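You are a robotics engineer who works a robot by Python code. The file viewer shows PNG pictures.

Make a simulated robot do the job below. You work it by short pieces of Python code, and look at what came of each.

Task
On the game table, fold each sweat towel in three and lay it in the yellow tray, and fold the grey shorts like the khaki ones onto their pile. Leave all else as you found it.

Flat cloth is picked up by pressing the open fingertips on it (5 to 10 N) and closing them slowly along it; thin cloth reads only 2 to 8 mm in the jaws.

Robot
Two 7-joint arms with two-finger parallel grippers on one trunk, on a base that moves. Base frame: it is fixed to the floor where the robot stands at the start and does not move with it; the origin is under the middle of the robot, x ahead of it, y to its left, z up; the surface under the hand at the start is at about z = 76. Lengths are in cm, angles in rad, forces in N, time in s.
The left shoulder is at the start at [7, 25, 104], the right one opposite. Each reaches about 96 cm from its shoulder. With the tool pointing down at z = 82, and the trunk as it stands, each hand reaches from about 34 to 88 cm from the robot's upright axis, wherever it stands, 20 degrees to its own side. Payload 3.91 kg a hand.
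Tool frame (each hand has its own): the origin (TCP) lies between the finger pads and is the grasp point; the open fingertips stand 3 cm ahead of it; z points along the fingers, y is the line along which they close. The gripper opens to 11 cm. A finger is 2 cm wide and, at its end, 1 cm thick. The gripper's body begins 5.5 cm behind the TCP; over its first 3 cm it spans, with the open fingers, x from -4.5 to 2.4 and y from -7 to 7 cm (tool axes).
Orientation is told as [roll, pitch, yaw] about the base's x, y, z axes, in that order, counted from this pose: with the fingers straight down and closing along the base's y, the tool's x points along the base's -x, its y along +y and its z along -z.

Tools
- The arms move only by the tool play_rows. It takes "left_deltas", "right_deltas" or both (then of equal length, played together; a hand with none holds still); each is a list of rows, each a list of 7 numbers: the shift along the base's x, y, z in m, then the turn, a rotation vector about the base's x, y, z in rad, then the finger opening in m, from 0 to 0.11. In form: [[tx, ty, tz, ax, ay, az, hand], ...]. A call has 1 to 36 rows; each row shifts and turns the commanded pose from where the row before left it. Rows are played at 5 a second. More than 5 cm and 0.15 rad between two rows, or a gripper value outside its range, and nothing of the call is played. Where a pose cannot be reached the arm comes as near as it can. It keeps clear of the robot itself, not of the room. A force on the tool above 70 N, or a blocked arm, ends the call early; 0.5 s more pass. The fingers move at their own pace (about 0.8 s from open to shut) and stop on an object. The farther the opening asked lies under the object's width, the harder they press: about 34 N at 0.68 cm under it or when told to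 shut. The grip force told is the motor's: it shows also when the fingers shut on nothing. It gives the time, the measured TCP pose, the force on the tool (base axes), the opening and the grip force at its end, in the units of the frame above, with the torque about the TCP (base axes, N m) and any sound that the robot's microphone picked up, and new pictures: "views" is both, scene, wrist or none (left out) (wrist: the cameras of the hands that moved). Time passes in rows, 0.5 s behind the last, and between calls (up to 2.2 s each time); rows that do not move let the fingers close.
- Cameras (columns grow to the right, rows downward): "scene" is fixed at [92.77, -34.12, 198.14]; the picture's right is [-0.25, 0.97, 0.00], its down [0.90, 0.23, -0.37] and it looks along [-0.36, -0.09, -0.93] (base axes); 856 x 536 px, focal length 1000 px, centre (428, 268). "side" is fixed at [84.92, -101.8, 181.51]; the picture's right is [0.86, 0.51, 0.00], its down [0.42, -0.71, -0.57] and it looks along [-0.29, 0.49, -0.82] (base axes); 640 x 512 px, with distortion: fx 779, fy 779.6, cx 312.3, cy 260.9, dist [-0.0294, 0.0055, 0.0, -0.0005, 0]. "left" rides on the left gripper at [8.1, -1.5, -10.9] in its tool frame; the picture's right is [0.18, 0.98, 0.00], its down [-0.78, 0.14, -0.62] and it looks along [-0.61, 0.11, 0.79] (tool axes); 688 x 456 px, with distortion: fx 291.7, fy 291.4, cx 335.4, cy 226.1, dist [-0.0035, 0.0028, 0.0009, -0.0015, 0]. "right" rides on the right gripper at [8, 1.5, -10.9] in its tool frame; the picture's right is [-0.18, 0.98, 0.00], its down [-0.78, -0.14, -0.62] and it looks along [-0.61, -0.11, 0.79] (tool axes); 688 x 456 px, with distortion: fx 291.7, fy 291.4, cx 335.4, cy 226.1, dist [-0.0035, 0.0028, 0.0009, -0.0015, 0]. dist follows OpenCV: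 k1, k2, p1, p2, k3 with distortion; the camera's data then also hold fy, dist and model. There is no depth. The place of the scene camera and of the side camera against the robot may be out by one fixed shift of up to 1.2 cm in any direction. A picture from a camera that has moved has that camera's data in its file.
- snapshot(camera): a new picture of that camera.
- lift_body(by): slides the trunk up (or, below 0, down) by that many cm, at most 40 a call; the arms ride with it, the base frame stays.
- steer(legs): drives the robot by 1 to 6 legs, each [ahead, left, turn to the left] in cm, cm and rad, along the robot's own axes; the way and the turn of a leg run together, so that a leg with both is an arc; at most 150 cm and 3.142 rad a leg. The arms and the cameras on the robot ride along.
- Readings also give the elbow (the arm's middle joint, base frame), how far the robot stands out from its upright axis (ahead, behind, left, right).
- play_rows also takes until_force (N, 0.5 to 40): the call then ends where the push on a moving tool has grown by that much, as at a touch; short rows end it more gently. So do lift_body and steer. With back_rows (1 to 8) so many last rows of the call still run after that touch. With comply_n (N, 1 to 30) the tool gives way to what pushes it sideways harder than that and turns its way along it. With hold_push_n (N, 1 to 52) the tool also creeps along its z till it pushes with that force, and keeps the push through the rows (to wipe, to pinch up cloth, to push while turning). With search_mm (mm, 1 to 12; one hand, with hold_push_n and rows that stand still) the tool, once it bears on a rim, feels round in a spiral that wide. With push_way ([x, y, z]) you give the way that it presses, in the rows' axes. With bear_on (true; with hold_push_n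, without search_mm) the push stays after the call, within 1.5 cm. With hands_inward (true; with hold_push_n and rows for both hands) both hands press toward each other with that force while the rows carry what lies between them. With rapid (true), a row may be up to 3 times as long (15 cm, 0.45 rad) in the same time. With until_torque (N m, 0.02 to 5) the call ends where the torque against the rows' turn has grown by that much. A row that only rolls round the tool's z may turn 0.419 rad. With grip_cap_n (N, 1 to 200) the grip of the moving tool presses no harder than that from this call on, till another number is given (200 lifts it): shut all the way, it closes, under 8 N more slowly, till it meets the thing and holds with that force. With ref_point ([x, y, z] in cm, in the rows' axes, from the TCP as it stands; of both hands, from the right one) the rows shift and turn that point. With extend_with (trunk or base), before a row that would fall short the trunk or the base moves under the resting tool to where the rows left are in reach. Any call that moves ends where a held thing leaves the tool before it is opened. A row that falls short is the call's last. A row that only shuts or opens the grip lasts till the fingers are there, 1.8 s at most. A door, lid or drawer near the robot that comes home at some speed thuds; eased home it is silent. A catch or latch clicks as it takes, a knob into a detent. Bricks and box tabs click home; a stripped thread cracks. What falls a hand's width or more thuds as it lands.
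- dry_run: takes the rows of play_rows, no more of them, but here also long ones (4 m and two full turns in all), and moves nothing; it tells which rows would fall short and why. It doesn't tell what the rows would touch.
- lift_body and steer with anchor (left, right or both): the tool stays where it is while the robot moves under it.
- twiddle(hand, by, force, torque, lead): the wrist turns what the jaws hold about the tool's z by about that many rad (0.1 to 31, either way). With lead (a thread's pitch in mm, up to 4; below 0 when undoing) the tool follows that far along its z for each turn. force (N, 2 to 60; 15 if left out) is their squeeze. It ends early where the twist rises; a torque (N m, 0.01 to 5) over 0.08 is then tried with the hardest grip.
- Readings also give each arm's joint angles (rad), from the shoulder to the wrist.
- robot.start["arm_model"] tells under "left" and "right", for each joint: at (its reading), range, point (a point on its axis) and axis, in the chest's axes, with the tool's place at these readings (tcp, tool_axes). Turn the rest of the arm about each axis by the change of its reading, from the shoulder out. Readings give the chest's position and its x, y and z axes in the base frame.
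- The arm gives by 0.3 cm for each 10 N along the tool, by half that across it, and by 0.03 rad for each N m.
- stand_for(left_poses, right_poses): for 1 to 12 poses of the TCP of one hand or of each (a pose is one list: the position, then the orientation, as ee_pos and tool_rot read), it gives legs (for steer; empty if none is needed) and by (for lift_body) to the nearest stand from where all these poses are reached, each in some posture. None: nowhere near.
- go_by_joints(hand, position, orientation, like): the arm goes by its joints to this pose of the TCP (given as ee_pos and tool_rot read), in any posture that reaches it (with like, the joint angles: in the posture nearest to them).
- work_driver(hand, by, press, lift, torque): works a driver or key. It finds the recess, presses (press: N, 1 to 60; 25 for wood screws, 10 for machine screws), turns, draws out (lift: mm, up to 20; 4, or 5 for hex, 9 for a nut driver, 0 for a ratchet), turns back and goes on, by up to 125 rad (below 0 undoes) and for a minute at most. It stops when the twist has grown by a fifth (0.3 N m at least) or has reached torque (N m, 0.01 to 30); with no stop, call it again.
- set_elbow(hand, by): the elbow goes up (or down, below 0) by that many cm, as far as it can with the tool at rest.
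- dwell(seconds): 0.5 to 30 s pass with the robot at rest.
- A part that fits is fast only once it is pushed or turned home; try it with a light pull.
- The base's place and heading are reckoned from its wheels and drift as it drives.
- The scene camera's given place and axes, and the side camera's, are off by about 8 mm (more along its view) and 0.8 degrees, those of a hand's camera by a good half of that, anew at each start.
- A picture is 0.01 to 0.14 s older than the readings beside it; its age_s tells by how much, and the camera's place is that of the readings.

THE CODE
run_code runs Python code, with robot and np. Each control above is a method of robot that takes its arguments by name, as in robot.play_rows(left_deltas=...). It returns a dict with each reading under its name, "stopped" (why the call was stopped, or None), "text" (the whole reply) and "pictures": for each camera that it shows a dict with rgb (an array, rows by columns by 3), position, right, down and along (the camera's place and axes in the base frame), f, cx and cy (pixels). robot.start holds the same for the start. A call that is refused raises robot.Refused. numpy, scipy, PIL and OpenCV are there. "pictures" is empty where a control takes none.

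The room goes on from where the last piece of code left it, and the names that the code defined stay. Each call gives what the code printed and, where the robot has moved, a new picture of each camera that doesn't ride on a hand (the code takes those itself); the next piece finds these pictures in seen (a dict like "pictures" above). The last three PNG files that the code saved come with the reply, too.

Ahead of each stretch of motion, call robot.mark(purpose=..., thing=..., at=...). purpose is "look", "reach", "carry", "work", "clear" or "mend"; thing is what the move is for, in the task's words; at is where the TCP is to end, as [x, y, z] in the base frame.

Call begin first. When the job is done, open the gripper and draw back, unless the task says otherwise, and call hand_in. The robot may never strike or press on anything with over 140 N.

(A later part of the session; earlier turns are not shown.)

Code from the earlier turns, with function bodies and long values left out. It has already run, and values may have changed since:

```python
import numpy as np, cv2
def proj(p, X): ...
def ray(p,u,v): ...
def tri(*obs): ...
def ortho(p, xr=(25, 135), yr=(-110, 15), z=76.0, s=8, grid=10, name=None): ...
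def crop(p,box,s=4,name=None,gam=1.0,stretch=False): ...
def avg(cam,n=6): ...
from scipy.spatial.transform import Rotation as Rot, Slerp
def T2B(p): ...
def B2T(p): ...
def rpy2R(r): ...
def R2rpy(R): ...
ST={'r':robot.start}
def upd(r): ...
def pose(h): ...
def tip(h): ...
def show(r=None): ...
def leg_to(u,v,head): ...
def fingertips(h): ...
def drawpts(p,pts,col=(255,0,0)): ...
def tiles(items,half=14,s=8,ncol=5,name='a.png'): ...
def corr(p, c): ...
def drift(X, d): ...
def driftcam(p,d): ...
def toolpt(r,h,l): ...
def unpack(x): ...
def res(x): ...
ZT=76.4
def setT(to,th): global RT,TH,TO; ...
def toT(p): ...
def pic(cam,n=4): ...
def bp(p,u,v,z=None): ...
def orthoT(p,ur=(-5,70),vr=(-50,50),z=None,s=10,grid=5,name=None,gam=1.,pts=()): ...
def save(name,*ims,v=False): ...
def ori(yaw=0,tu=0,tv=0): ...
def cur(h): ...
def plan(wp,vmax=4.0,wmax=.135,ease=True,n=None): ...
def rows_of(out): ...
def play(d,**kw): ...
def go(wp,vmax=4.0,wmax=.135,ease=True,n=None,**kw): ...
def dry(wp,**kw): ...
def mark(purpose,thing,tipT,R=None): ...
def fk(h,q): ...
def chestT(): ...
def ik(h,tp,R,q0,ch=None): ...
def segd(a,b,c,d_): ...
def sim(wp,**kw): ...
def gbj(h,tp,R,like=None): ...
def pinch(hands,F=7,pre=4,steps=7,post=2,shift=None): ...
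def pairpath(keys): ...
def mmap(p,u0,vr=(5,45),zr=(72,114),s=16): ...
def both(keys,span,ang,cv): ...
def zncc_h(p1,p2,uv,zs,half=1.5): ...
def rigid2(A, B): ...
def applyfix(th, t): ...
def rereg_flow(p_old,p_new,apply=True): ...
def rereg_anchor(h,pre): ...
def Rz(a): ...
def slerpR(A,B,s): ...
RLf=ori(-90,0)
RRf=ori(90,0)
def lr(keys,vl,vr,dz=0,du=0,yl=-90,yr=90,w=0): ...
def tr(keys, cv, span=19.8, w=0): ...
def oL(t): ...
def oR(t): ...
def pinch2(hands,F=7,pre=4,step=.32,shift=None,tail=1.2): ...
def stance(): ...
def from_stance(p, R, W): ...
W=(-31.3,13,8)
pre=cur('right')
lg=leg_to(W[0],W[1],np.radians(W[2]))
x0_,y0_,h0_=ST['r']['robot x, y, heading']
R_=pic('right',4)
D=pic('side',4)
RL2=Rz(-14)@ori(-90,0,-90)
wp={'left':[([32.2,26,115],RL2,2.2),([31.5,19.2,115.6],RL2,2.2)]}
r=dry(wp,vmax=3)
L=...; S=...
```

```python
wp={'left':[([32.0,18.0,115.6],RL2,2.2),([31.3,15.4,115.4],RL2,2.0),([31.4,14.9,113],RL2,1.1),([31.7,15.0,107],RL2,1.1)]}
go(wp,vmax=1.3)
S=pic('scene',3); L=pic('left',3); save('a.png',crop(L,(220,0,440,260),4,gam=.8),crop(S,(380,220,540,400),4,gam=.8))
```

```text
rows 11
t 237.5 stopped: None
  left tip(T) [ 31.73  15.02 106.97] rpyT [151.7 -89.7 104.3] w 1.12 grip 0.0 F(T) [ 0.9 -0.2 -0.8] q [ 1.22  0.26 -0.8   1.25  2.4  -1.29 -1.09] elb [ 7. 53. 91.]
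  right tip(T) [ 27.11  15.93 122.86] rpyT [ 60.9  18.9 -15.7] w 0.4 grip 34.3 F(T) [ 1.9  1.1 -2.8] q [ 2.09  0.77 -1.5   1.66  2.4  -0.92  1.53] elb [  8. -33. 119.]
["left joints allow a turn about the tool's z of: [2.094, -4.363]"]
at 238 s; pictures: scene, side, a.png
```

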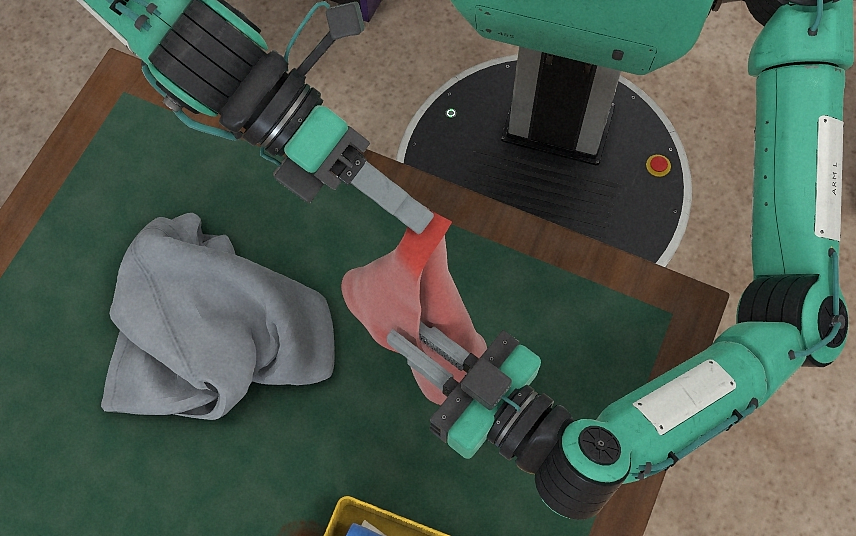

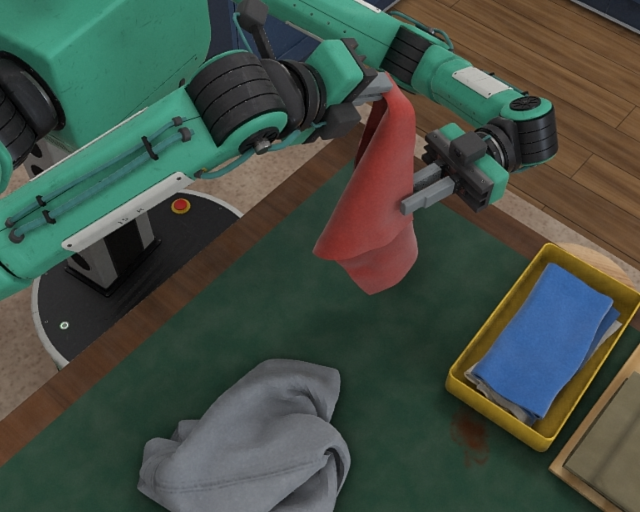

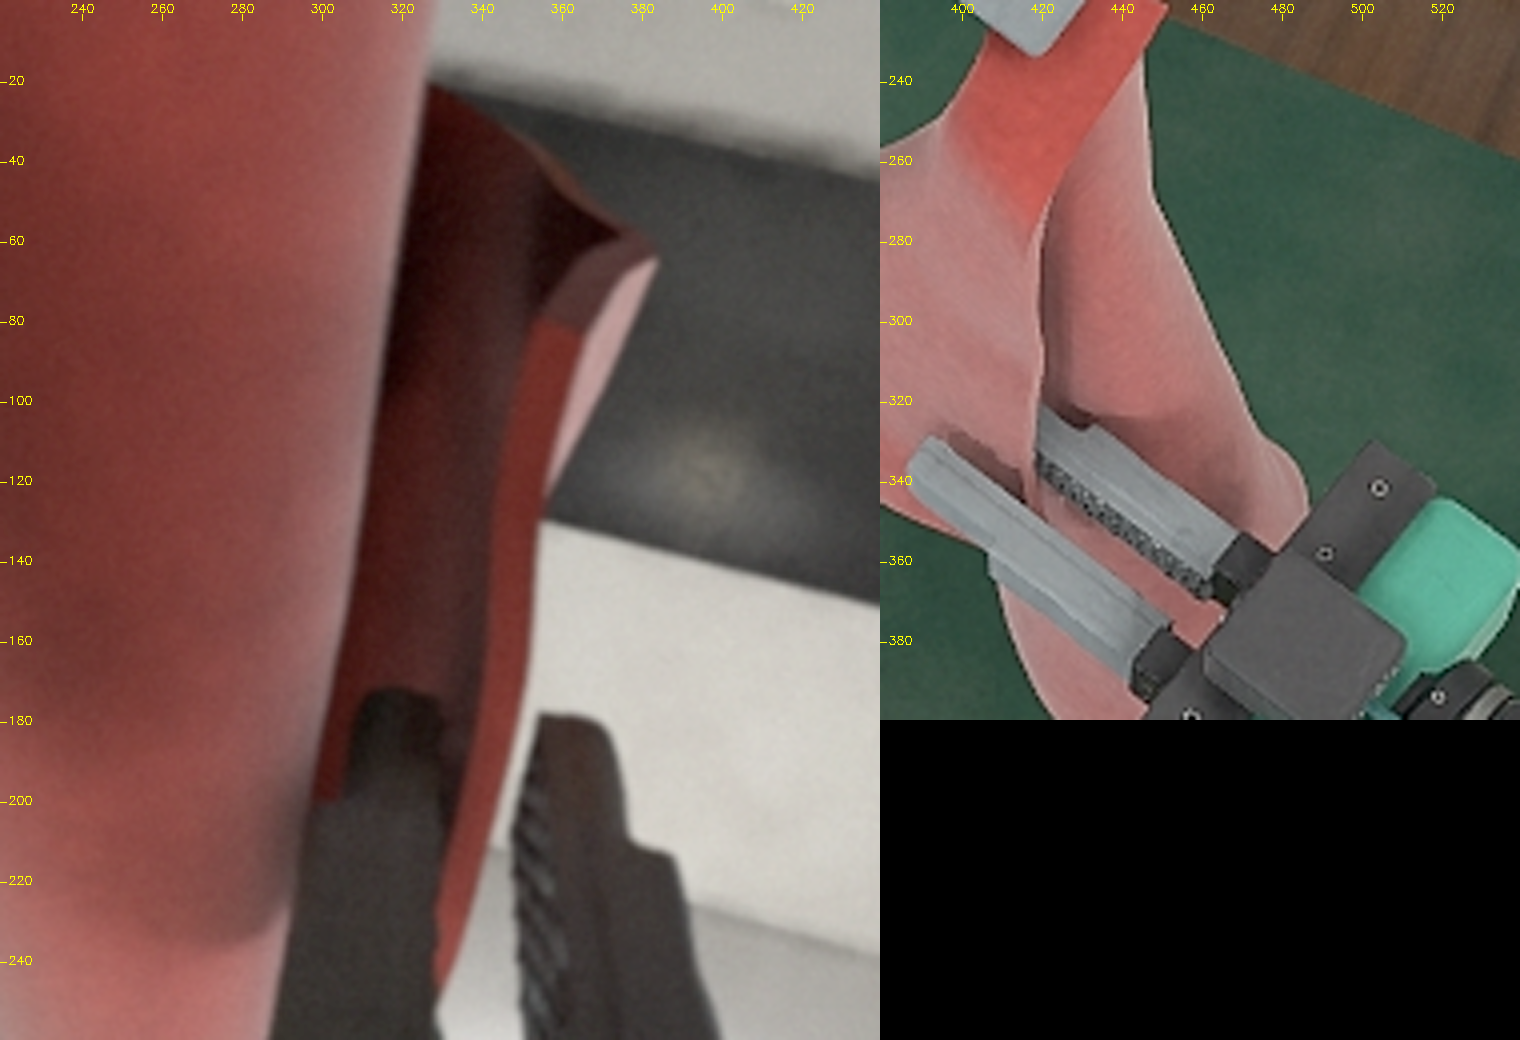

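```python
go({'left':[([32.0,15.5,102.8],RL2,1.1)]},vmax=1.3)
play({'left_deltas':[[0,0,0,0,0,0,0.]]*2}); show()
S=pic('scene',3); L=pic('left',3); save('a.png',crop(L,(260,100,420,260),4,gam=.8),crop(S,(360,260,520,420),4,gam=.8))
```

```text
rows 5
t 240.4 stopped: None
  left tip(T) [ 32.03  15.46 102.78] rpyT [-58.4 -89.7 -45.6] w 1.12 grip 0.1 F(T) [ 1.1 -0.3 -0.8] q [ 1.16  0.27 -0.82  1.24  2.39 -1.3  -1.15] elb [ 6. 53. 90.]
  right tip(T) [ 27.12  15.93 122.85] rpyT [ 60.9  18.9 -15.7] w 0.4 grip 34.6 F(T) [ 1.8  1.1 -2.8] q [ 2.09  0.77 -1.5   1.66  2.4  -0.92  1.53] elb [  8. -33. 119.]
["left joints allow a turn about the tool's z of: [1.92, -4.363]"]
t 241.2 stopped: None
  left tip(T) [ 32.03  15.48 102.83] rpyT [-62.7 -89.7 -41.3] w 0.3 grip 33.4 F(T) [ 1.2 -0.2 -0.7] q [ 1.16  0.27 -0.82  1.24  2.39 -1.3  -1.15] elb [ 6. 53. 90.]
  right tip(T) [ 27.12  15.93 122.85] rpyT [ 60.9  18.9 -15.7] w 0.4 grip 34.1 F(T) [ 1.8  1.1 -2.8] q [ 2.09  0.77 -1.5   1.66  2.4  -0.92  1.53] elb [  8. -33. 119.]
at 241 s; pictures: scene, side, a.png
```

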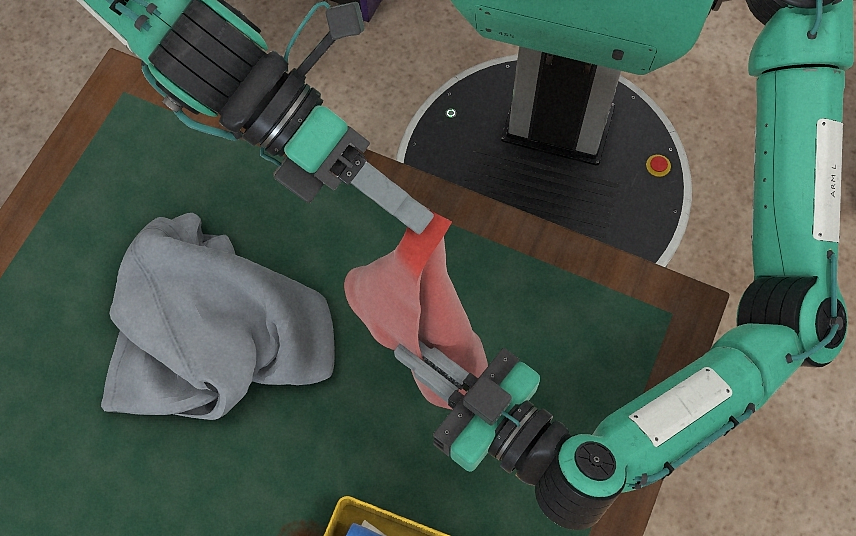

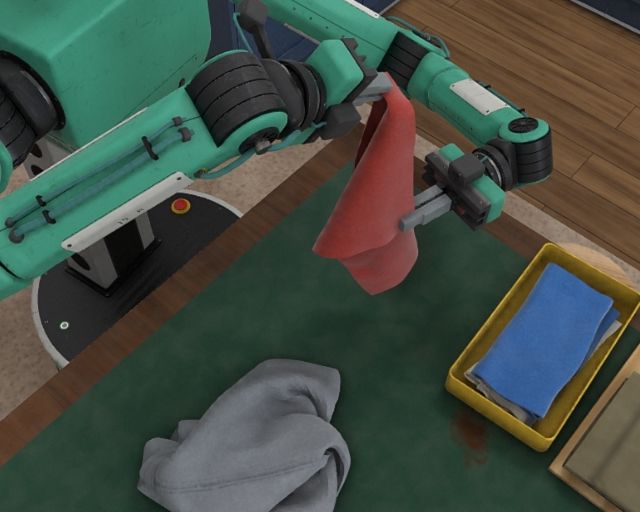

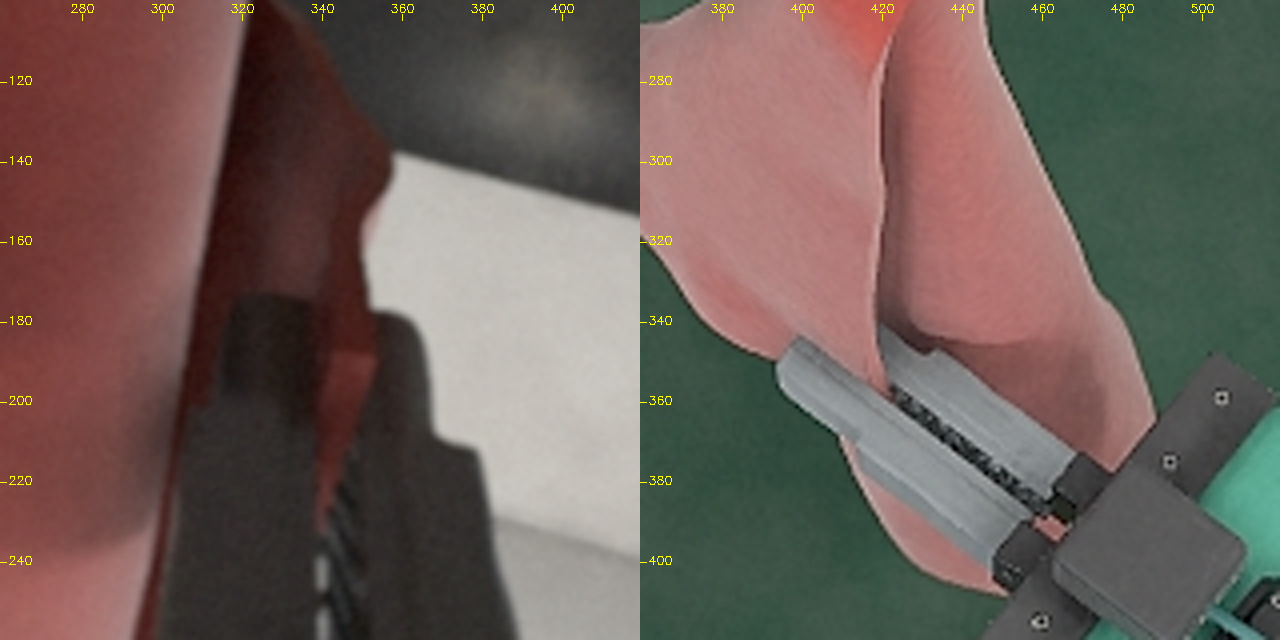

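```python
pL,RLc,_=cur('left'); pR,RRc,_=cur('right')
wp={'left':[],'right':[]}
for s,ang,zr in[(.3,30,121),(.65,63,117),(1,95,110.8)]:
    pr=np.array([27+6*s,16-.8*s,zr]); a=np.radians(ang); dv=np.array([.24*(1-s),np.sin(a),-np.cos(a)]); pl=pr+20.5*dv/np.linalg.norm(dv)
    wp['right'].append((pr,slerpR(RRc,RRf,s),0)); wp['left'].append((pl,slerpR(RLc,RLf,s),0))
r=dry(wp,vmax=2.5); sim(wp,vmax=2.5)
if 'short' not in r['text']:
    mark('work','red sweat towel',[33,25,112]); go(wp,vmax=2.5); upd(robot.dwell(seconds=1.5))
    S=pic('scene',2); D=pic('side',2); L=pic('left',2); R_=pic('right',2); save('a.png',crop(L,(260,20,420,220),4),crop(R_,(250,10,410,210),4)); save('b.png',mmap(S,33),mmap(D,33))
```

```text
18 every row is in reach
2  l e0.0 q[ 1.2  0.3 -0.9  1.2  2.3 -1.4 -1.1] elb[ 6. 56. 92.] r e0.0 q[ 2.   0.7 -1.5  1.6  2.4 -1.1  1.3] elb[ 10. -31. 118.] gap 20.3
5  l e0.0 q[ 1.4  0.4 -0.9  1.2  2.2 -1.5 -1. ] elb[ 6. 59. 97.] r e0.0 q[ 2.   0.6 -1.4  1.3  2.5 -1.4  0.9] elb[ 12. -27. 119.] gap 20.4
8  l e0.0 q[ 1.5  0.5 -1.   1.2  2.1 -1.6 -0.9] elb[  5.  61. 103.] r e0.0 q[ 2.   0.5 -1.4  1.2  2.4 -1.6  0.6] elb[ 14. -22. 120.] gap 20.7
11  l e0.0 q[ 1.7  0.5 -1.1  1.2  2.  -1.8 -0.9] elb[  5.  60. 108.] r e0.0 q[ 2.   0.4 -1.4  1.1  2.3 -1.8  0.2] elb[ 15. -18. 121.] gap 20.6
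14  l e0.0 q[ 1.8  0.4 -1.2  1.1  1.9 -1.9 -0.9] elb[  6.  58. 113.] r e0.0 q[ 2.   0.3 -1.5  1.1  2.1 -1.9 -0.2] elb[ 15. -16. 121.] gap 20.1
17  l e0.0 q[ 2.   0.3 -1.4  1.1  1.8 -2.  -0.9] elb[  5.  55. 118.] r e0.0 q[ 2.   0.3 -1.5  1.1  2.  -1.9 -0.5] elb[ 15. -15. 121.] gap 20.4
18  l e0.0 q[ 2.   0.3 -1.4  1.1  1.8 -2.  -0.9] elb[  5.  55. 119.] r e0.0 q[ 2.   0.3 -1.6  1.2  1.9 -1.9 -0.5] elb[ 15. -15. 121.] gap 20.4
rows 18
t 246.9 stopped: None
  left tip(T) [ 32.97  35.72 112.63] rpyT [ -0.1  -0.1 -90.1] w 0.3 grip 33.5 F(T) [ 0.2 -0.4 -0.2] q [ 2.09  0.35 -1.64  1.08  1.96 -1.89 -0.94] elb [  3.  55. 123.]
  right tip(T) [ 32.97  15.25 110.71] rpyT [ 0.1 -0.1 90.1] w 0.4 grip 34.4 F(T) [-0.1  0.9 -0.2] q [ 2.06  0.28 -1.6   1.18  1.97 -1.85 -0.49] elb [ 14. -15. 122.]
["left joints allow a turn about the tool's z of: [2.094, -4.189]", "right joints allow a turn about the tool's z of: [3.84, -2.443]"]
at 249 s; pictures: scene, side, a.png, b.png
```

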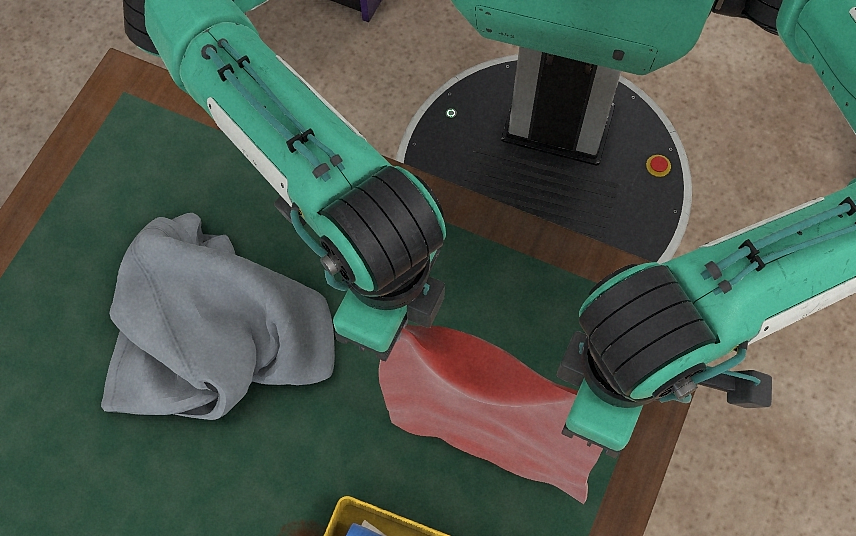

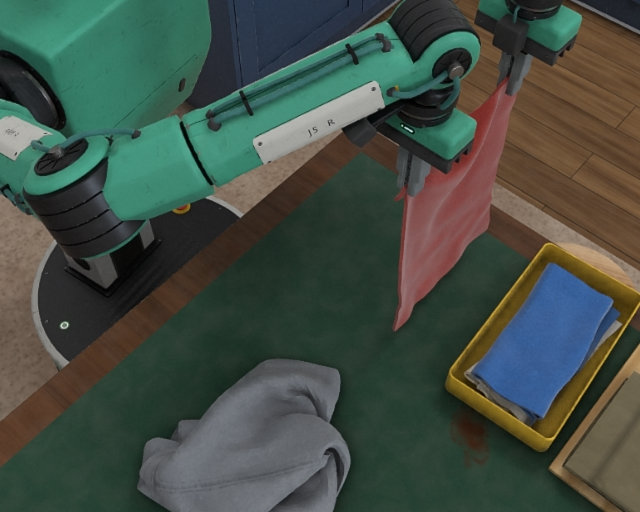

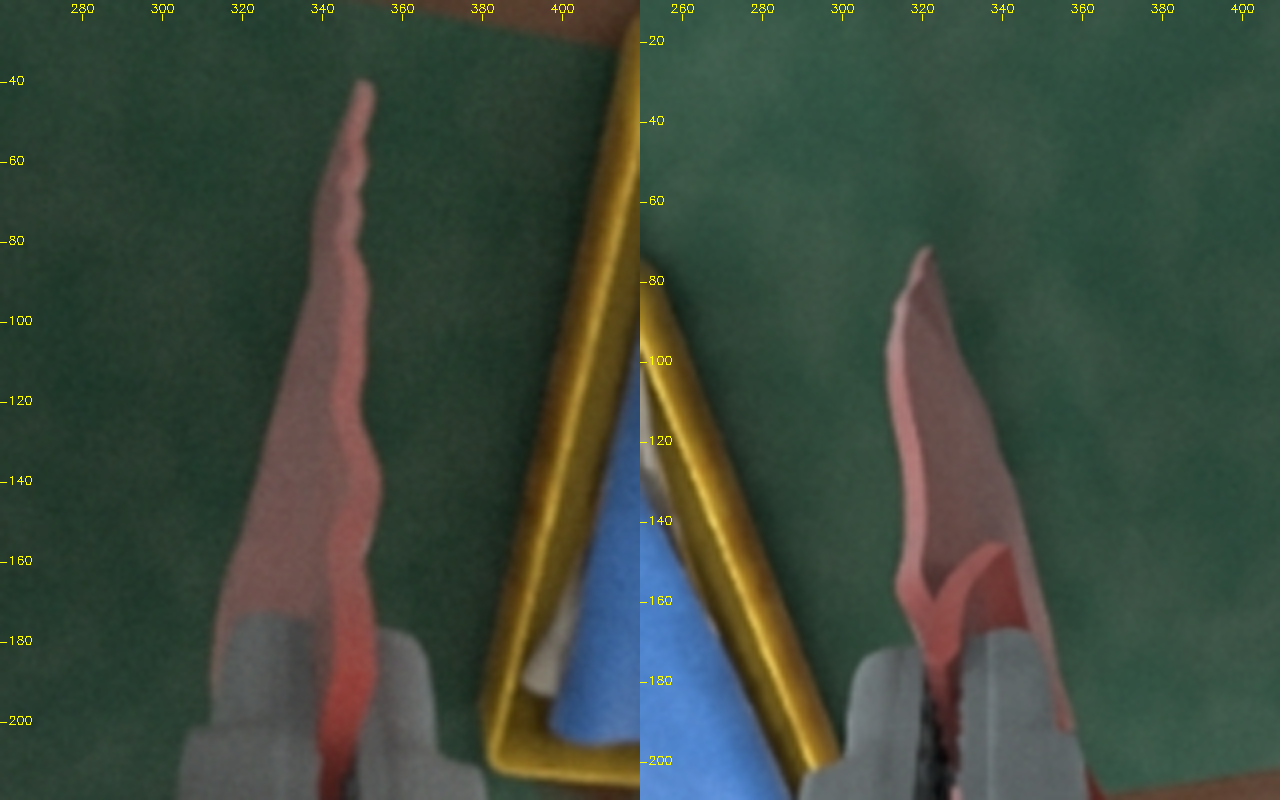

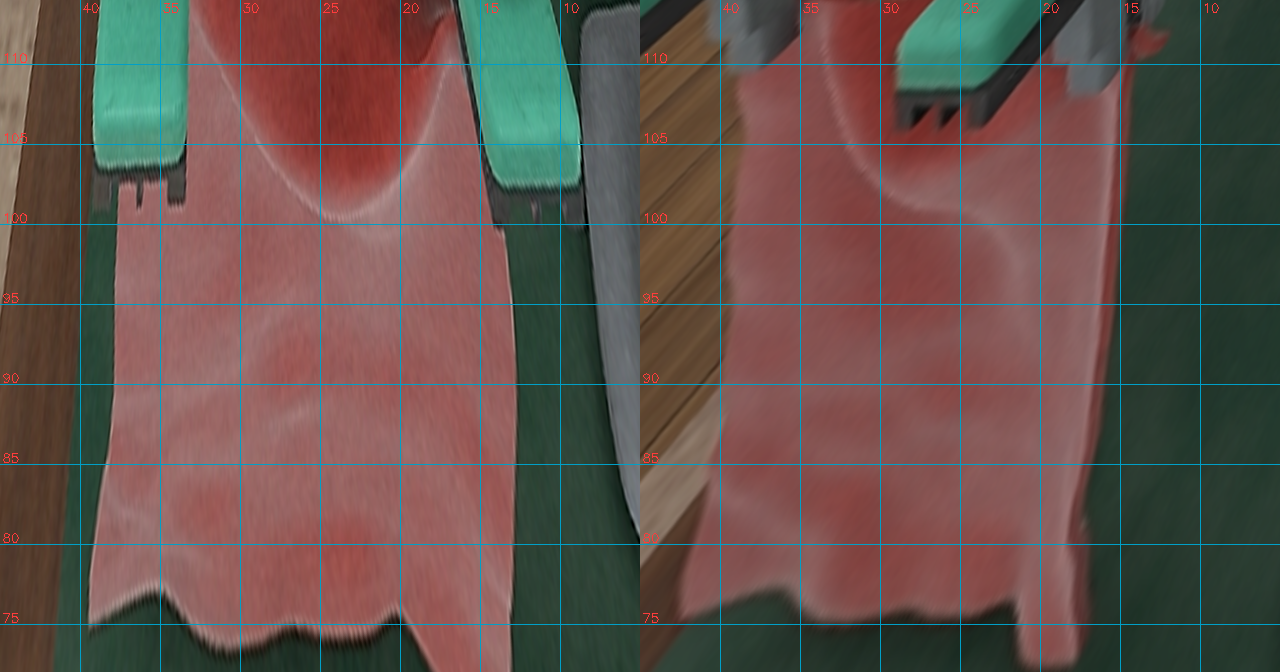

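```python
wp=lr([(32.3,107.9),(26.5,105),(17,96.5),(8.5,88.5),(3.8,85.5)],36.3,15.1,dz=1.6)
wp['left'][-1][0][0]-=.9; wp['left'][-1][0][2]-=.3
r=dry(wp,vmax=2.5)
if 'short' not in r['text']:
    mark('work','red sweat towel',[4,25.8,86]); go(wp,vmax=2.5)
    S=pic('scene'); D=pic('side'); L=pic('left'); R_=pic('right'); save('a.png',L,R_,v=True)
    save('b.png',orthoT(S,(0,42),(5,45),s=14),orthoT(D,(0,42),(5,45),s=14))
```

```text
18 every row is in reach
rows 18
t 254.5 stopped: None
  left tip(T) [ 2.88 36.25 86.88] rpyT [  0.    0.1 -90.2] w 0.3 grip 34.4 F(T) [ 0.4 -0.3 -0.1] q [ 1.92  0.89 -1.76  2.41  1.78 -1.47 -0.22] elb [ -7.  72. 112.]
  right tip(T) [ 3.84 15.12 85.47] rpyT [ 0.1  0.2 90.2] w 0.4 grip 34.2 F(T) [-0.1  0.3  0. ] q [ 1.87  0.39 -1.71  2.28  1.76 -1.38  0.42] elb [ 17. -19. 114.]
["left joints allow a turn about the tool's z of: [2.793, -3.491]", "right joints allow a turn about the tool's z of: [3.491, -3.316]"]
at 255 s; pictures: scene, side, a.png, b.png
```

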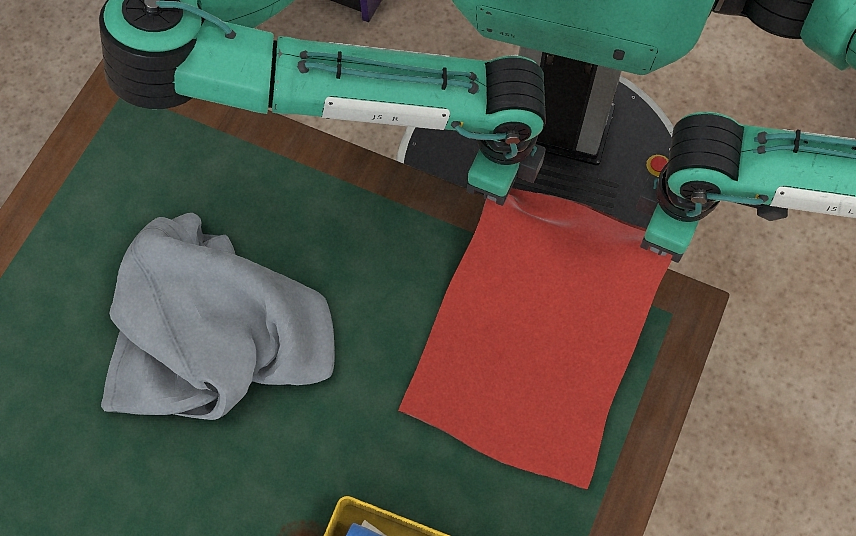

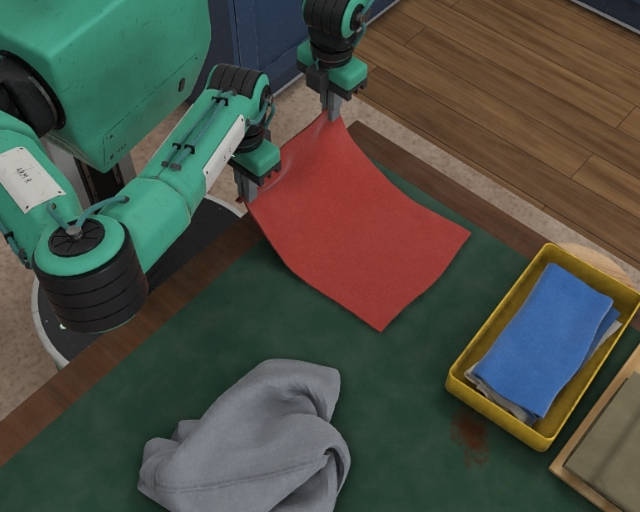

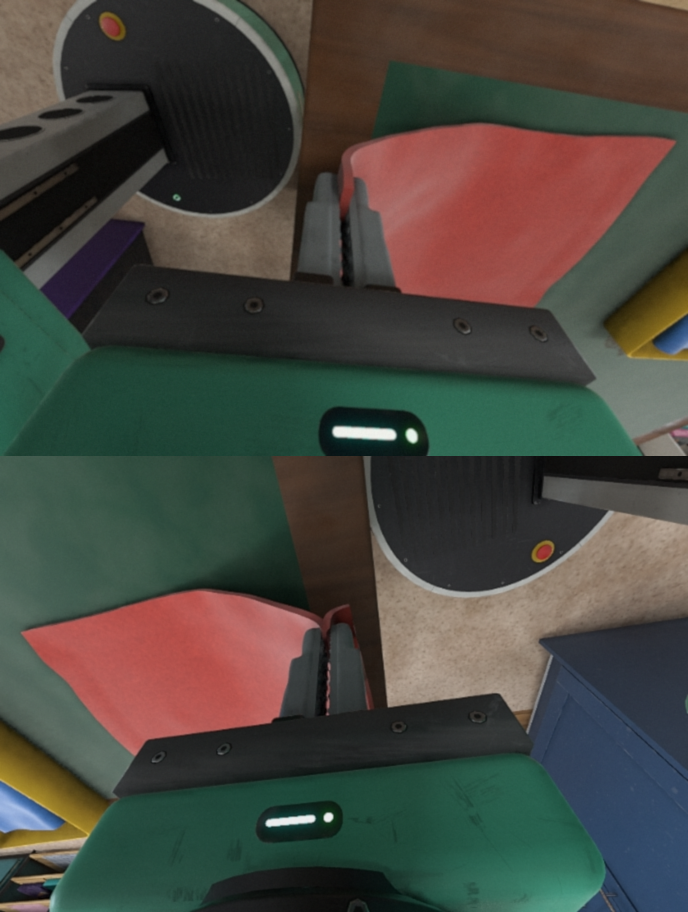

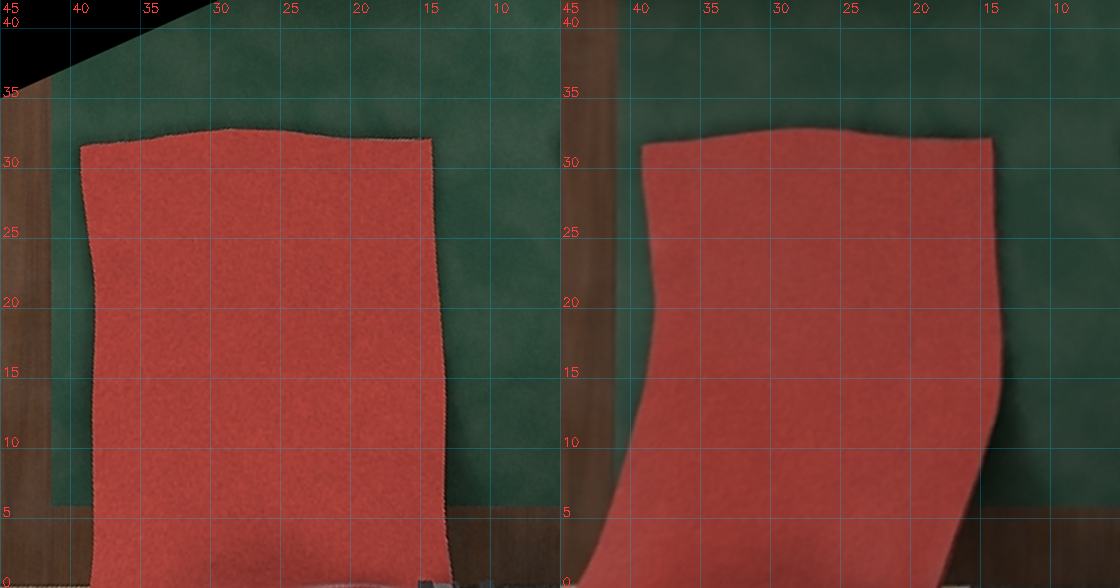

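```python
wp={'left':[([8.8,36.3,88.3],ori(-90,-5),0),([13.5,36.3,83.5],ori(-90,-24),0),([18.4,36.3,78.3],ori(-90,-44),0)],
    'right':[([8.6,15.2,86.6],ori(90,-5),0),([12.5,15.2,82.6],ori(90,-26),0),([16.8,15.2,78.4],ori(90,-48),0)]}
r=dry(wp,vmax=2)
if 'short' not in r['text']:
    mark('work','red sweat towel',[17.5,26,78.3]); go(wp,vmax=2)
    mark('clear','red sweat towel',[12,26,83])
    wp={'left':[([18.8,36.3,78.5],ori(-90,-44),1.5),([19.9,36.3,79.1],ori(-90,-43),2.4)],'right':[([17.3,15.2,78.5],ori(90,-48),1.5),([18.8,15.2,78.8],ori(90,-47),2.2)]}
    play(rows_of(plan(wp,n=4,ease=False)))
    wp={'left':[([22,36.3,81.3],ori(-90,-34),2.8),([17.5,36.2,84],ori(-90,-14),3.4),([12,36.1,83],ori(-90,0),3.8)],'right':[([22,15.2,80.6],ori(90,-38),2.6),([17.5,15.4,84],ori(90,-16),3.4),([12,15.6,83],ori(90,0),3.8)]}
    go(wp,vmax=3)
    S=pic('scene'); D=pic('side'); L=pic('left'); R_=pic('right'); save('a.png',crop(L,(240,60,560,260),2,gam=.8),crop(R_,(140,60,460,260),2,gam=.8))
    save('b.png',orthoT(S,(0,42),(5,45),s=14,z=ZT+.6),orthoT(D,(0,42),(5,45),s=14,z=ZT+.6))
```

```text
12 every row is in reach
rows 12
t 257.4 stopped: None
  left tip(T) [18.42 36.24 78.24] rpyT [-43.7   0.4 -90. ] w 0.3 grip 33.8 F(T) [-0.3 -1.2  0.3] q [ 1.6   0.45 -1.87  1.38  2.17 -1.86 -0.8 ] elb [  6.  59. 104.]
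  right tip(T) [16.82 15.16 78.36] rpyT [47.7  0.1 89.8] w 0.4 grip 33.8 F(T) [ 0.3 -1.4 -0.5] q [ 1.5   0.38 -1.73  1.44  2.29 -1.7  -0.38] elb [ 18. -18. 101.]
["left joints allow a turn about the tool's z of: [2.269, -4.014]", "right joints allow a turn about the tool's z of: [3.665, -2.793]"]
rows 8
t 260.9 stopped: None
  left tip(T) [11.96 36.14 83.03] rpyT [  0.1  -0.2 -90. ] w 3.56 grip 0.1 F(T) [ 0.5 -0.3  0. ] q [ 1.83  0.79 -1.83  2.17  1.68 -1.4  -0.37] elb [ -4.  69. 111.]
  right tip(T) [11.98 15.55 82.94] rpyT [ 0.2  0.  89.8] w 3.73 grip 0.1 F(T) [-0.3  0.5 -0.2] q [ 1.81  0.43 -1.78  2.09  1.71 -1.37  0.2 ] elb [ 17. -21. 112.]
["left joints allow a turn about the tool's z of: [2.618, -3.316]", "right joints allow a turn about the tool's z of: [2.793, -3.142]"]
at 261 s; pictures: scene, side, a.png, b.png
```

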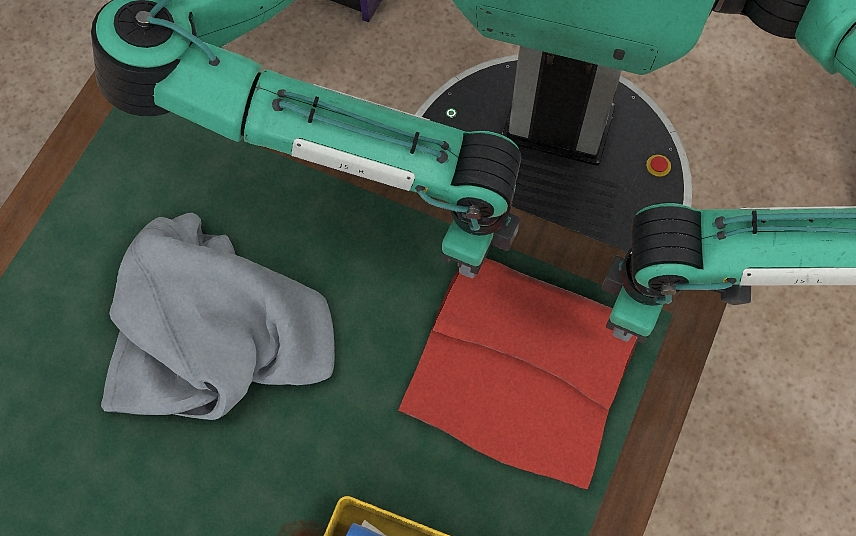

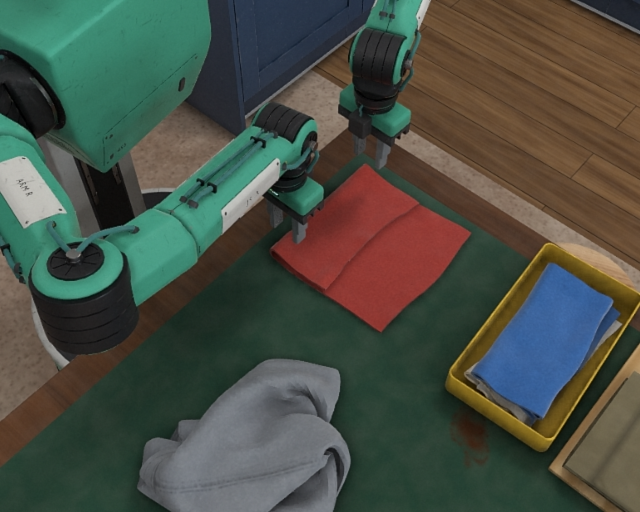

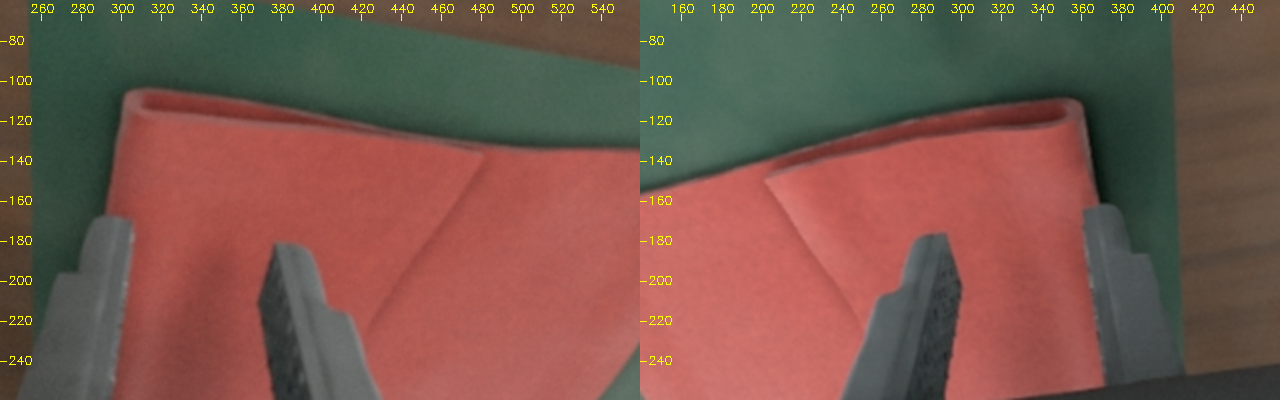

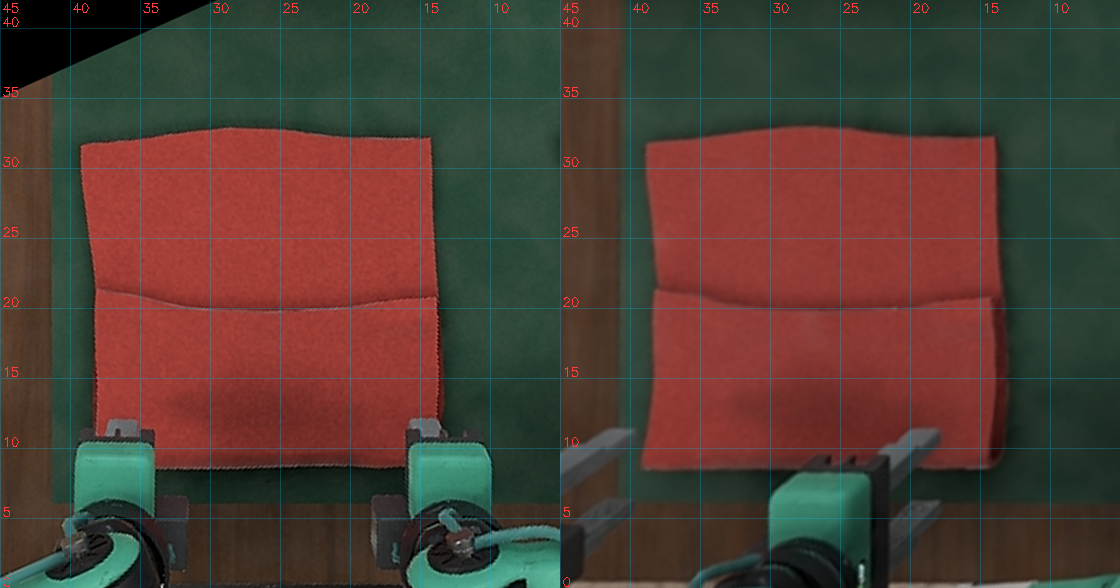

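```python
o=lr([(9.9,80,4),(9.7,77.25,5)],36.0,15.7,w=3.8)
mark('reach','red sweat towel',[9.7,25.8,77]); go(o,vmax=2)
pinch(['left','right'],F=5,pre=5,steps=9,post=1,shift={'left':[1.4,-.1,0],'right':[1.4,.1,0]})
L=pic('left'); R_=pic('right'); save('a.png',crop(L,(230,80,470,280),3,gam=.8),crop(R_,(230,80,470,280),3,gam=.8))
```

```text
rows 5
t 262.4 stopped: None
  left tip(T) [ 9.67 36.02 77.23] rpyT [  4.5   0.1 -90.1] w 3.56 grip 0.0 F(T) [ 0.1 -0.3  0.1] q [ 1.75  0.81 -1.92  2.27  1.44 -1.31 -0.24] elb [ -4.  70. 108.]
  right tip(T) [ 9.7  15.78 77.25] rpyT [-5.   0.  90.2] w 3.73 grip 0.0 F(T) [-0.2  0.7 -0.1] q [ 1.76  0.37 -1.88  2.18  1.49 -1.3   0.37] elb [ 18. -18. 110.]
["left joints allow a turn about the tool's z of: [2.793, -3.316]", "right joints allow a turn about the tool's z of: [2.618, -3.316]"]
t 265.6 stopped: None
  left tip(T) [10.99 35.94 76.6 ] rpyT [  4.9  -0.1 -90. ] w 0.46 grip 34.0 F(T) [-2.5 -0.2  4.5] q [ 1.73  0.8  -1.91  2.23  1.43 -1.3  -0.26] elb [ -3.  70. 108.]
  right tip(T) [11.01 15.82 76.71] rpyT [-5.1  0.1 90.1] w 0.59 grip 11.7 F(T) [-3.3  0.7  5.2] q [ 1.74  0.38 -1.89  2.14  1.48 -1.3   0.34] elb [ 18. -19. 110.]
[]
at 266 s; pictures: scene, side, a.png
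```

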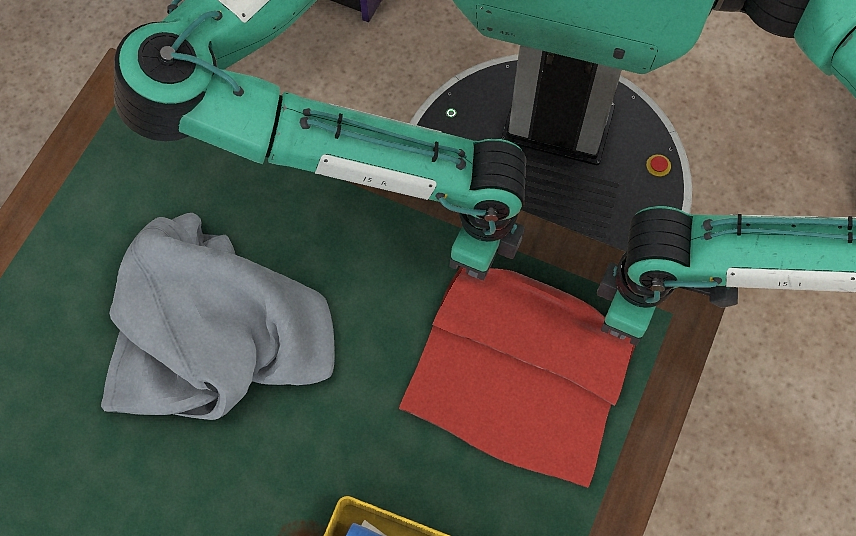

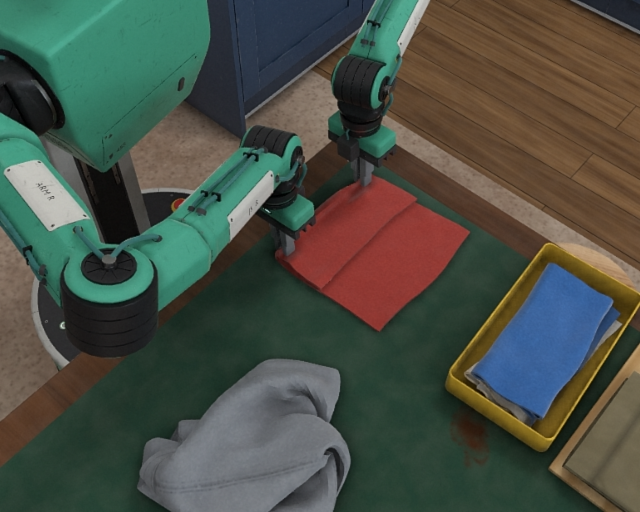

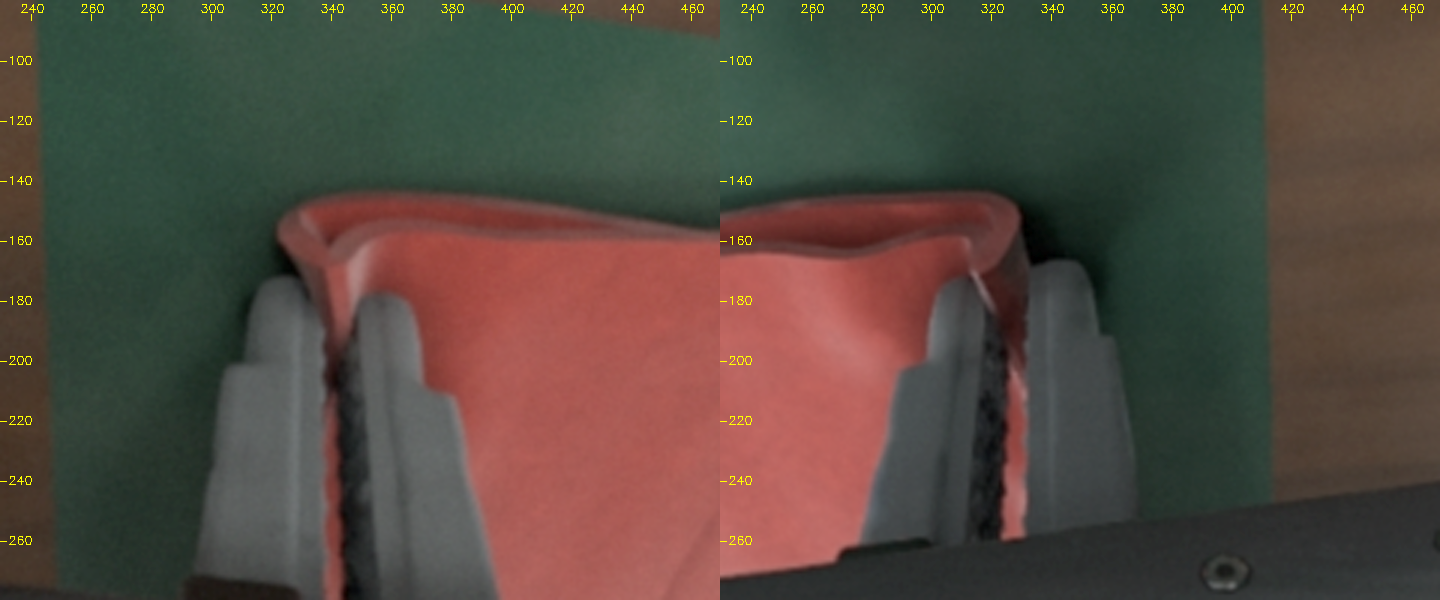

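```python
wp=lr([(12.2,80.5,3),(16.4,85.5,0),(20.5,87.6,-3),(22.0,85.6,-8),(26.3,81.6,-22),(30.6,78.5,-36)],35.9,15.8)
for i,k in enumerate(wp['left']): k[0][1]+=.6*i/5
for i,k in enumerate(wp['right']): k[0][1]+=.6*i/5
r=dry(wp,vmax=2)
if 'short' not in r['text']:
    mark('work','red sweat towel',[30.6,26,78.5]); go(wp,vmax=2)
    L=pic('left'); R_=pic('right'); save('a.png',crop(L,(150,40,510,300),2,gam=.8),crop(R_,(180,40,540,300),2,gam=.8))
    S=pic('scene',2); orthoT(S,(12,40),(5,45),s=14,z=ZT+1,name='b.png')
```

```text
16 every row is in reach
rows 16
t 269.2 stopped: None
  left tip(T) [30.86 36.42 78.34] rpyT [-35.9   0.2 -90. ] w 0.4 grip 33.8 F(T) [-0.1 -0.6  0.4] q [ 1.58  0.22 -1.84  0.85  2.04 -1.93 -1.08] elb [ 10.  51. 103.]
  right tip(T) [30.67 16.43 78.34] rpyT [35.9 -0.2 90.1] w 0.43 grip 33.7 F(T) [ 0.2 -1.2 -0.5] q [ 1.53  0.2  -1.72  0.96  2.12 -1.8  -0.65] elb [ 19. -11. 102.]
["left joints allow a turn about the tool's z of: [1.92, -4.189]", "right joints allow a turn about the tool's z of: [3.84, -2.269]"]
at 269 s; pictures: scene, side, a.png, b.png
```

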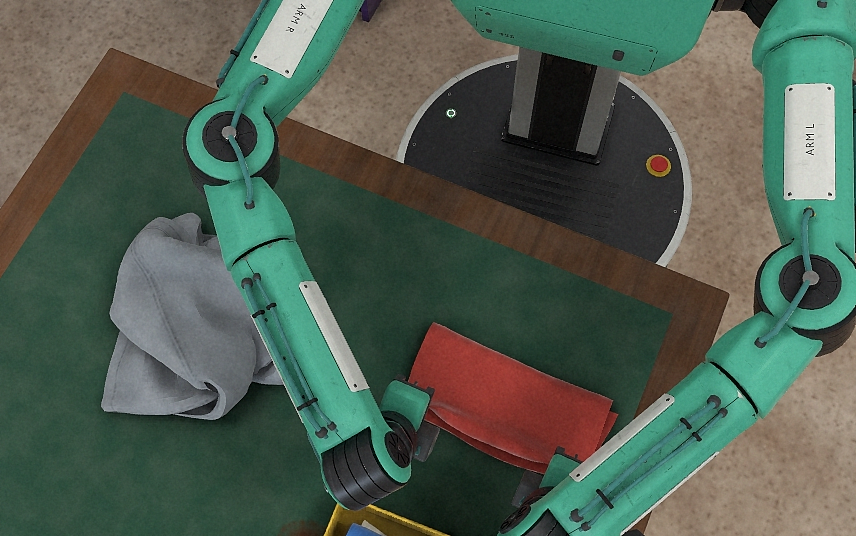

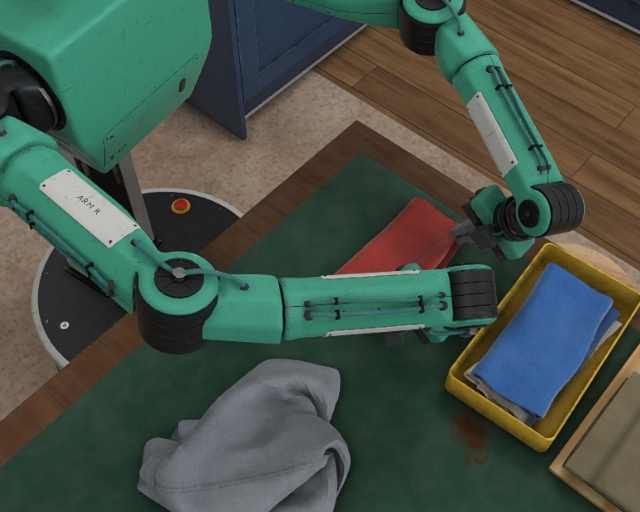

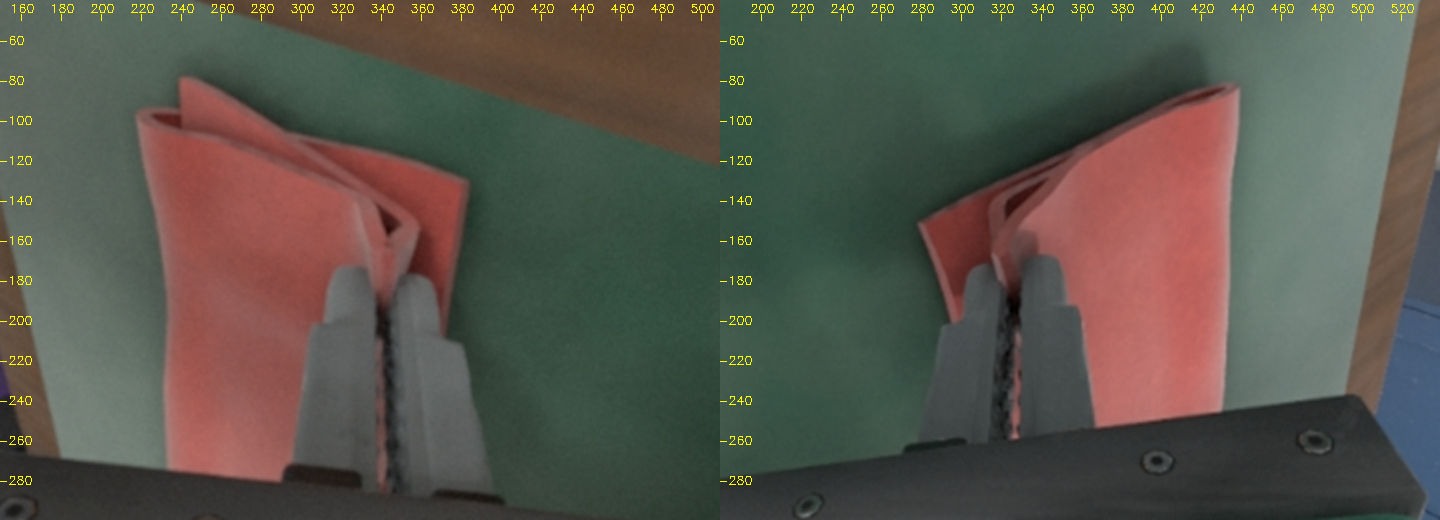

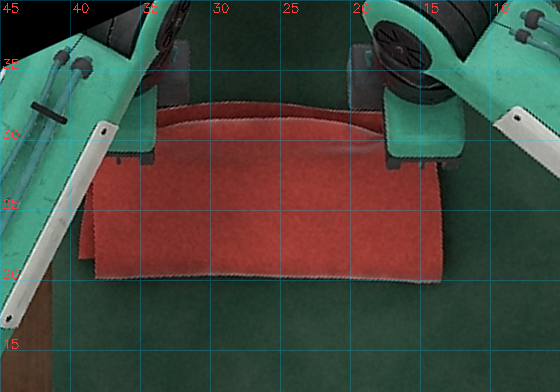

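```python
mark('clear','red sweat towel',[24,26,83])
o=lr([(31.1,78.7,-36),(31.8,79.3,-35)],36.4,16.4)
for h in o: o[h]=[(p,R,w) for (p,R,_),w in zip(o[h],(1.8,3.0))]
play(rows_of(plan(o,n=3,ease=False)))
o=lr([(33.0,81.7,-28),(29,84,-12),(22.8,81.5,6)],36.2,16.0)
for h in o: o[h]=[(p,R,w) for (p,R,_),w in zip(o[h],(3.4,4.2,4.8))]
go(o,vmax=3)
S=pic('scene'); D=pic('side'); L=pic('left'); R_=pic('right'); save('a.png',crop(L,(220,40,580,300),2,gam=.8),crop(R_,(100,40,460,300),2,gam=.8))
save('b.png',orthoT(S,(12,40),(5,45),s=14,z=ZT+1),orthoT(D,(12,40),(5,45),s=14,z=ZT+1))
```

```text
rows 7
t 272.8 stopped: None
  left tip(T) [22.74 36.21 81.5 ] rpyT [  5.9   0.3 -90. ] w 4.69 grip 0.1 F(T) [0.5 0.  0.1] q [ 1.8   0.67 -1.87  1.9   1.6  -1.32 -0.51] elb [  0.  66. 111.]
  right tip(T) [22.78 15.98 81.43] rpyT [-6.2 -0.2 89.7] w 4.69 grip 0.1 F(T) [-0.5  0.6  0.3] q [ 1.8   0.42 -1.85  1.87  1.61 -1.33  0.  ] elb [ 17. -20. 112.]
["left joints allow a turn about the tool's z of: [2.443, -3.491]", "right joints allow a turn about the tool's z of: [2.967, -2.967]"]
at 273 s; pictures: scene, side, a.png, b.png
```

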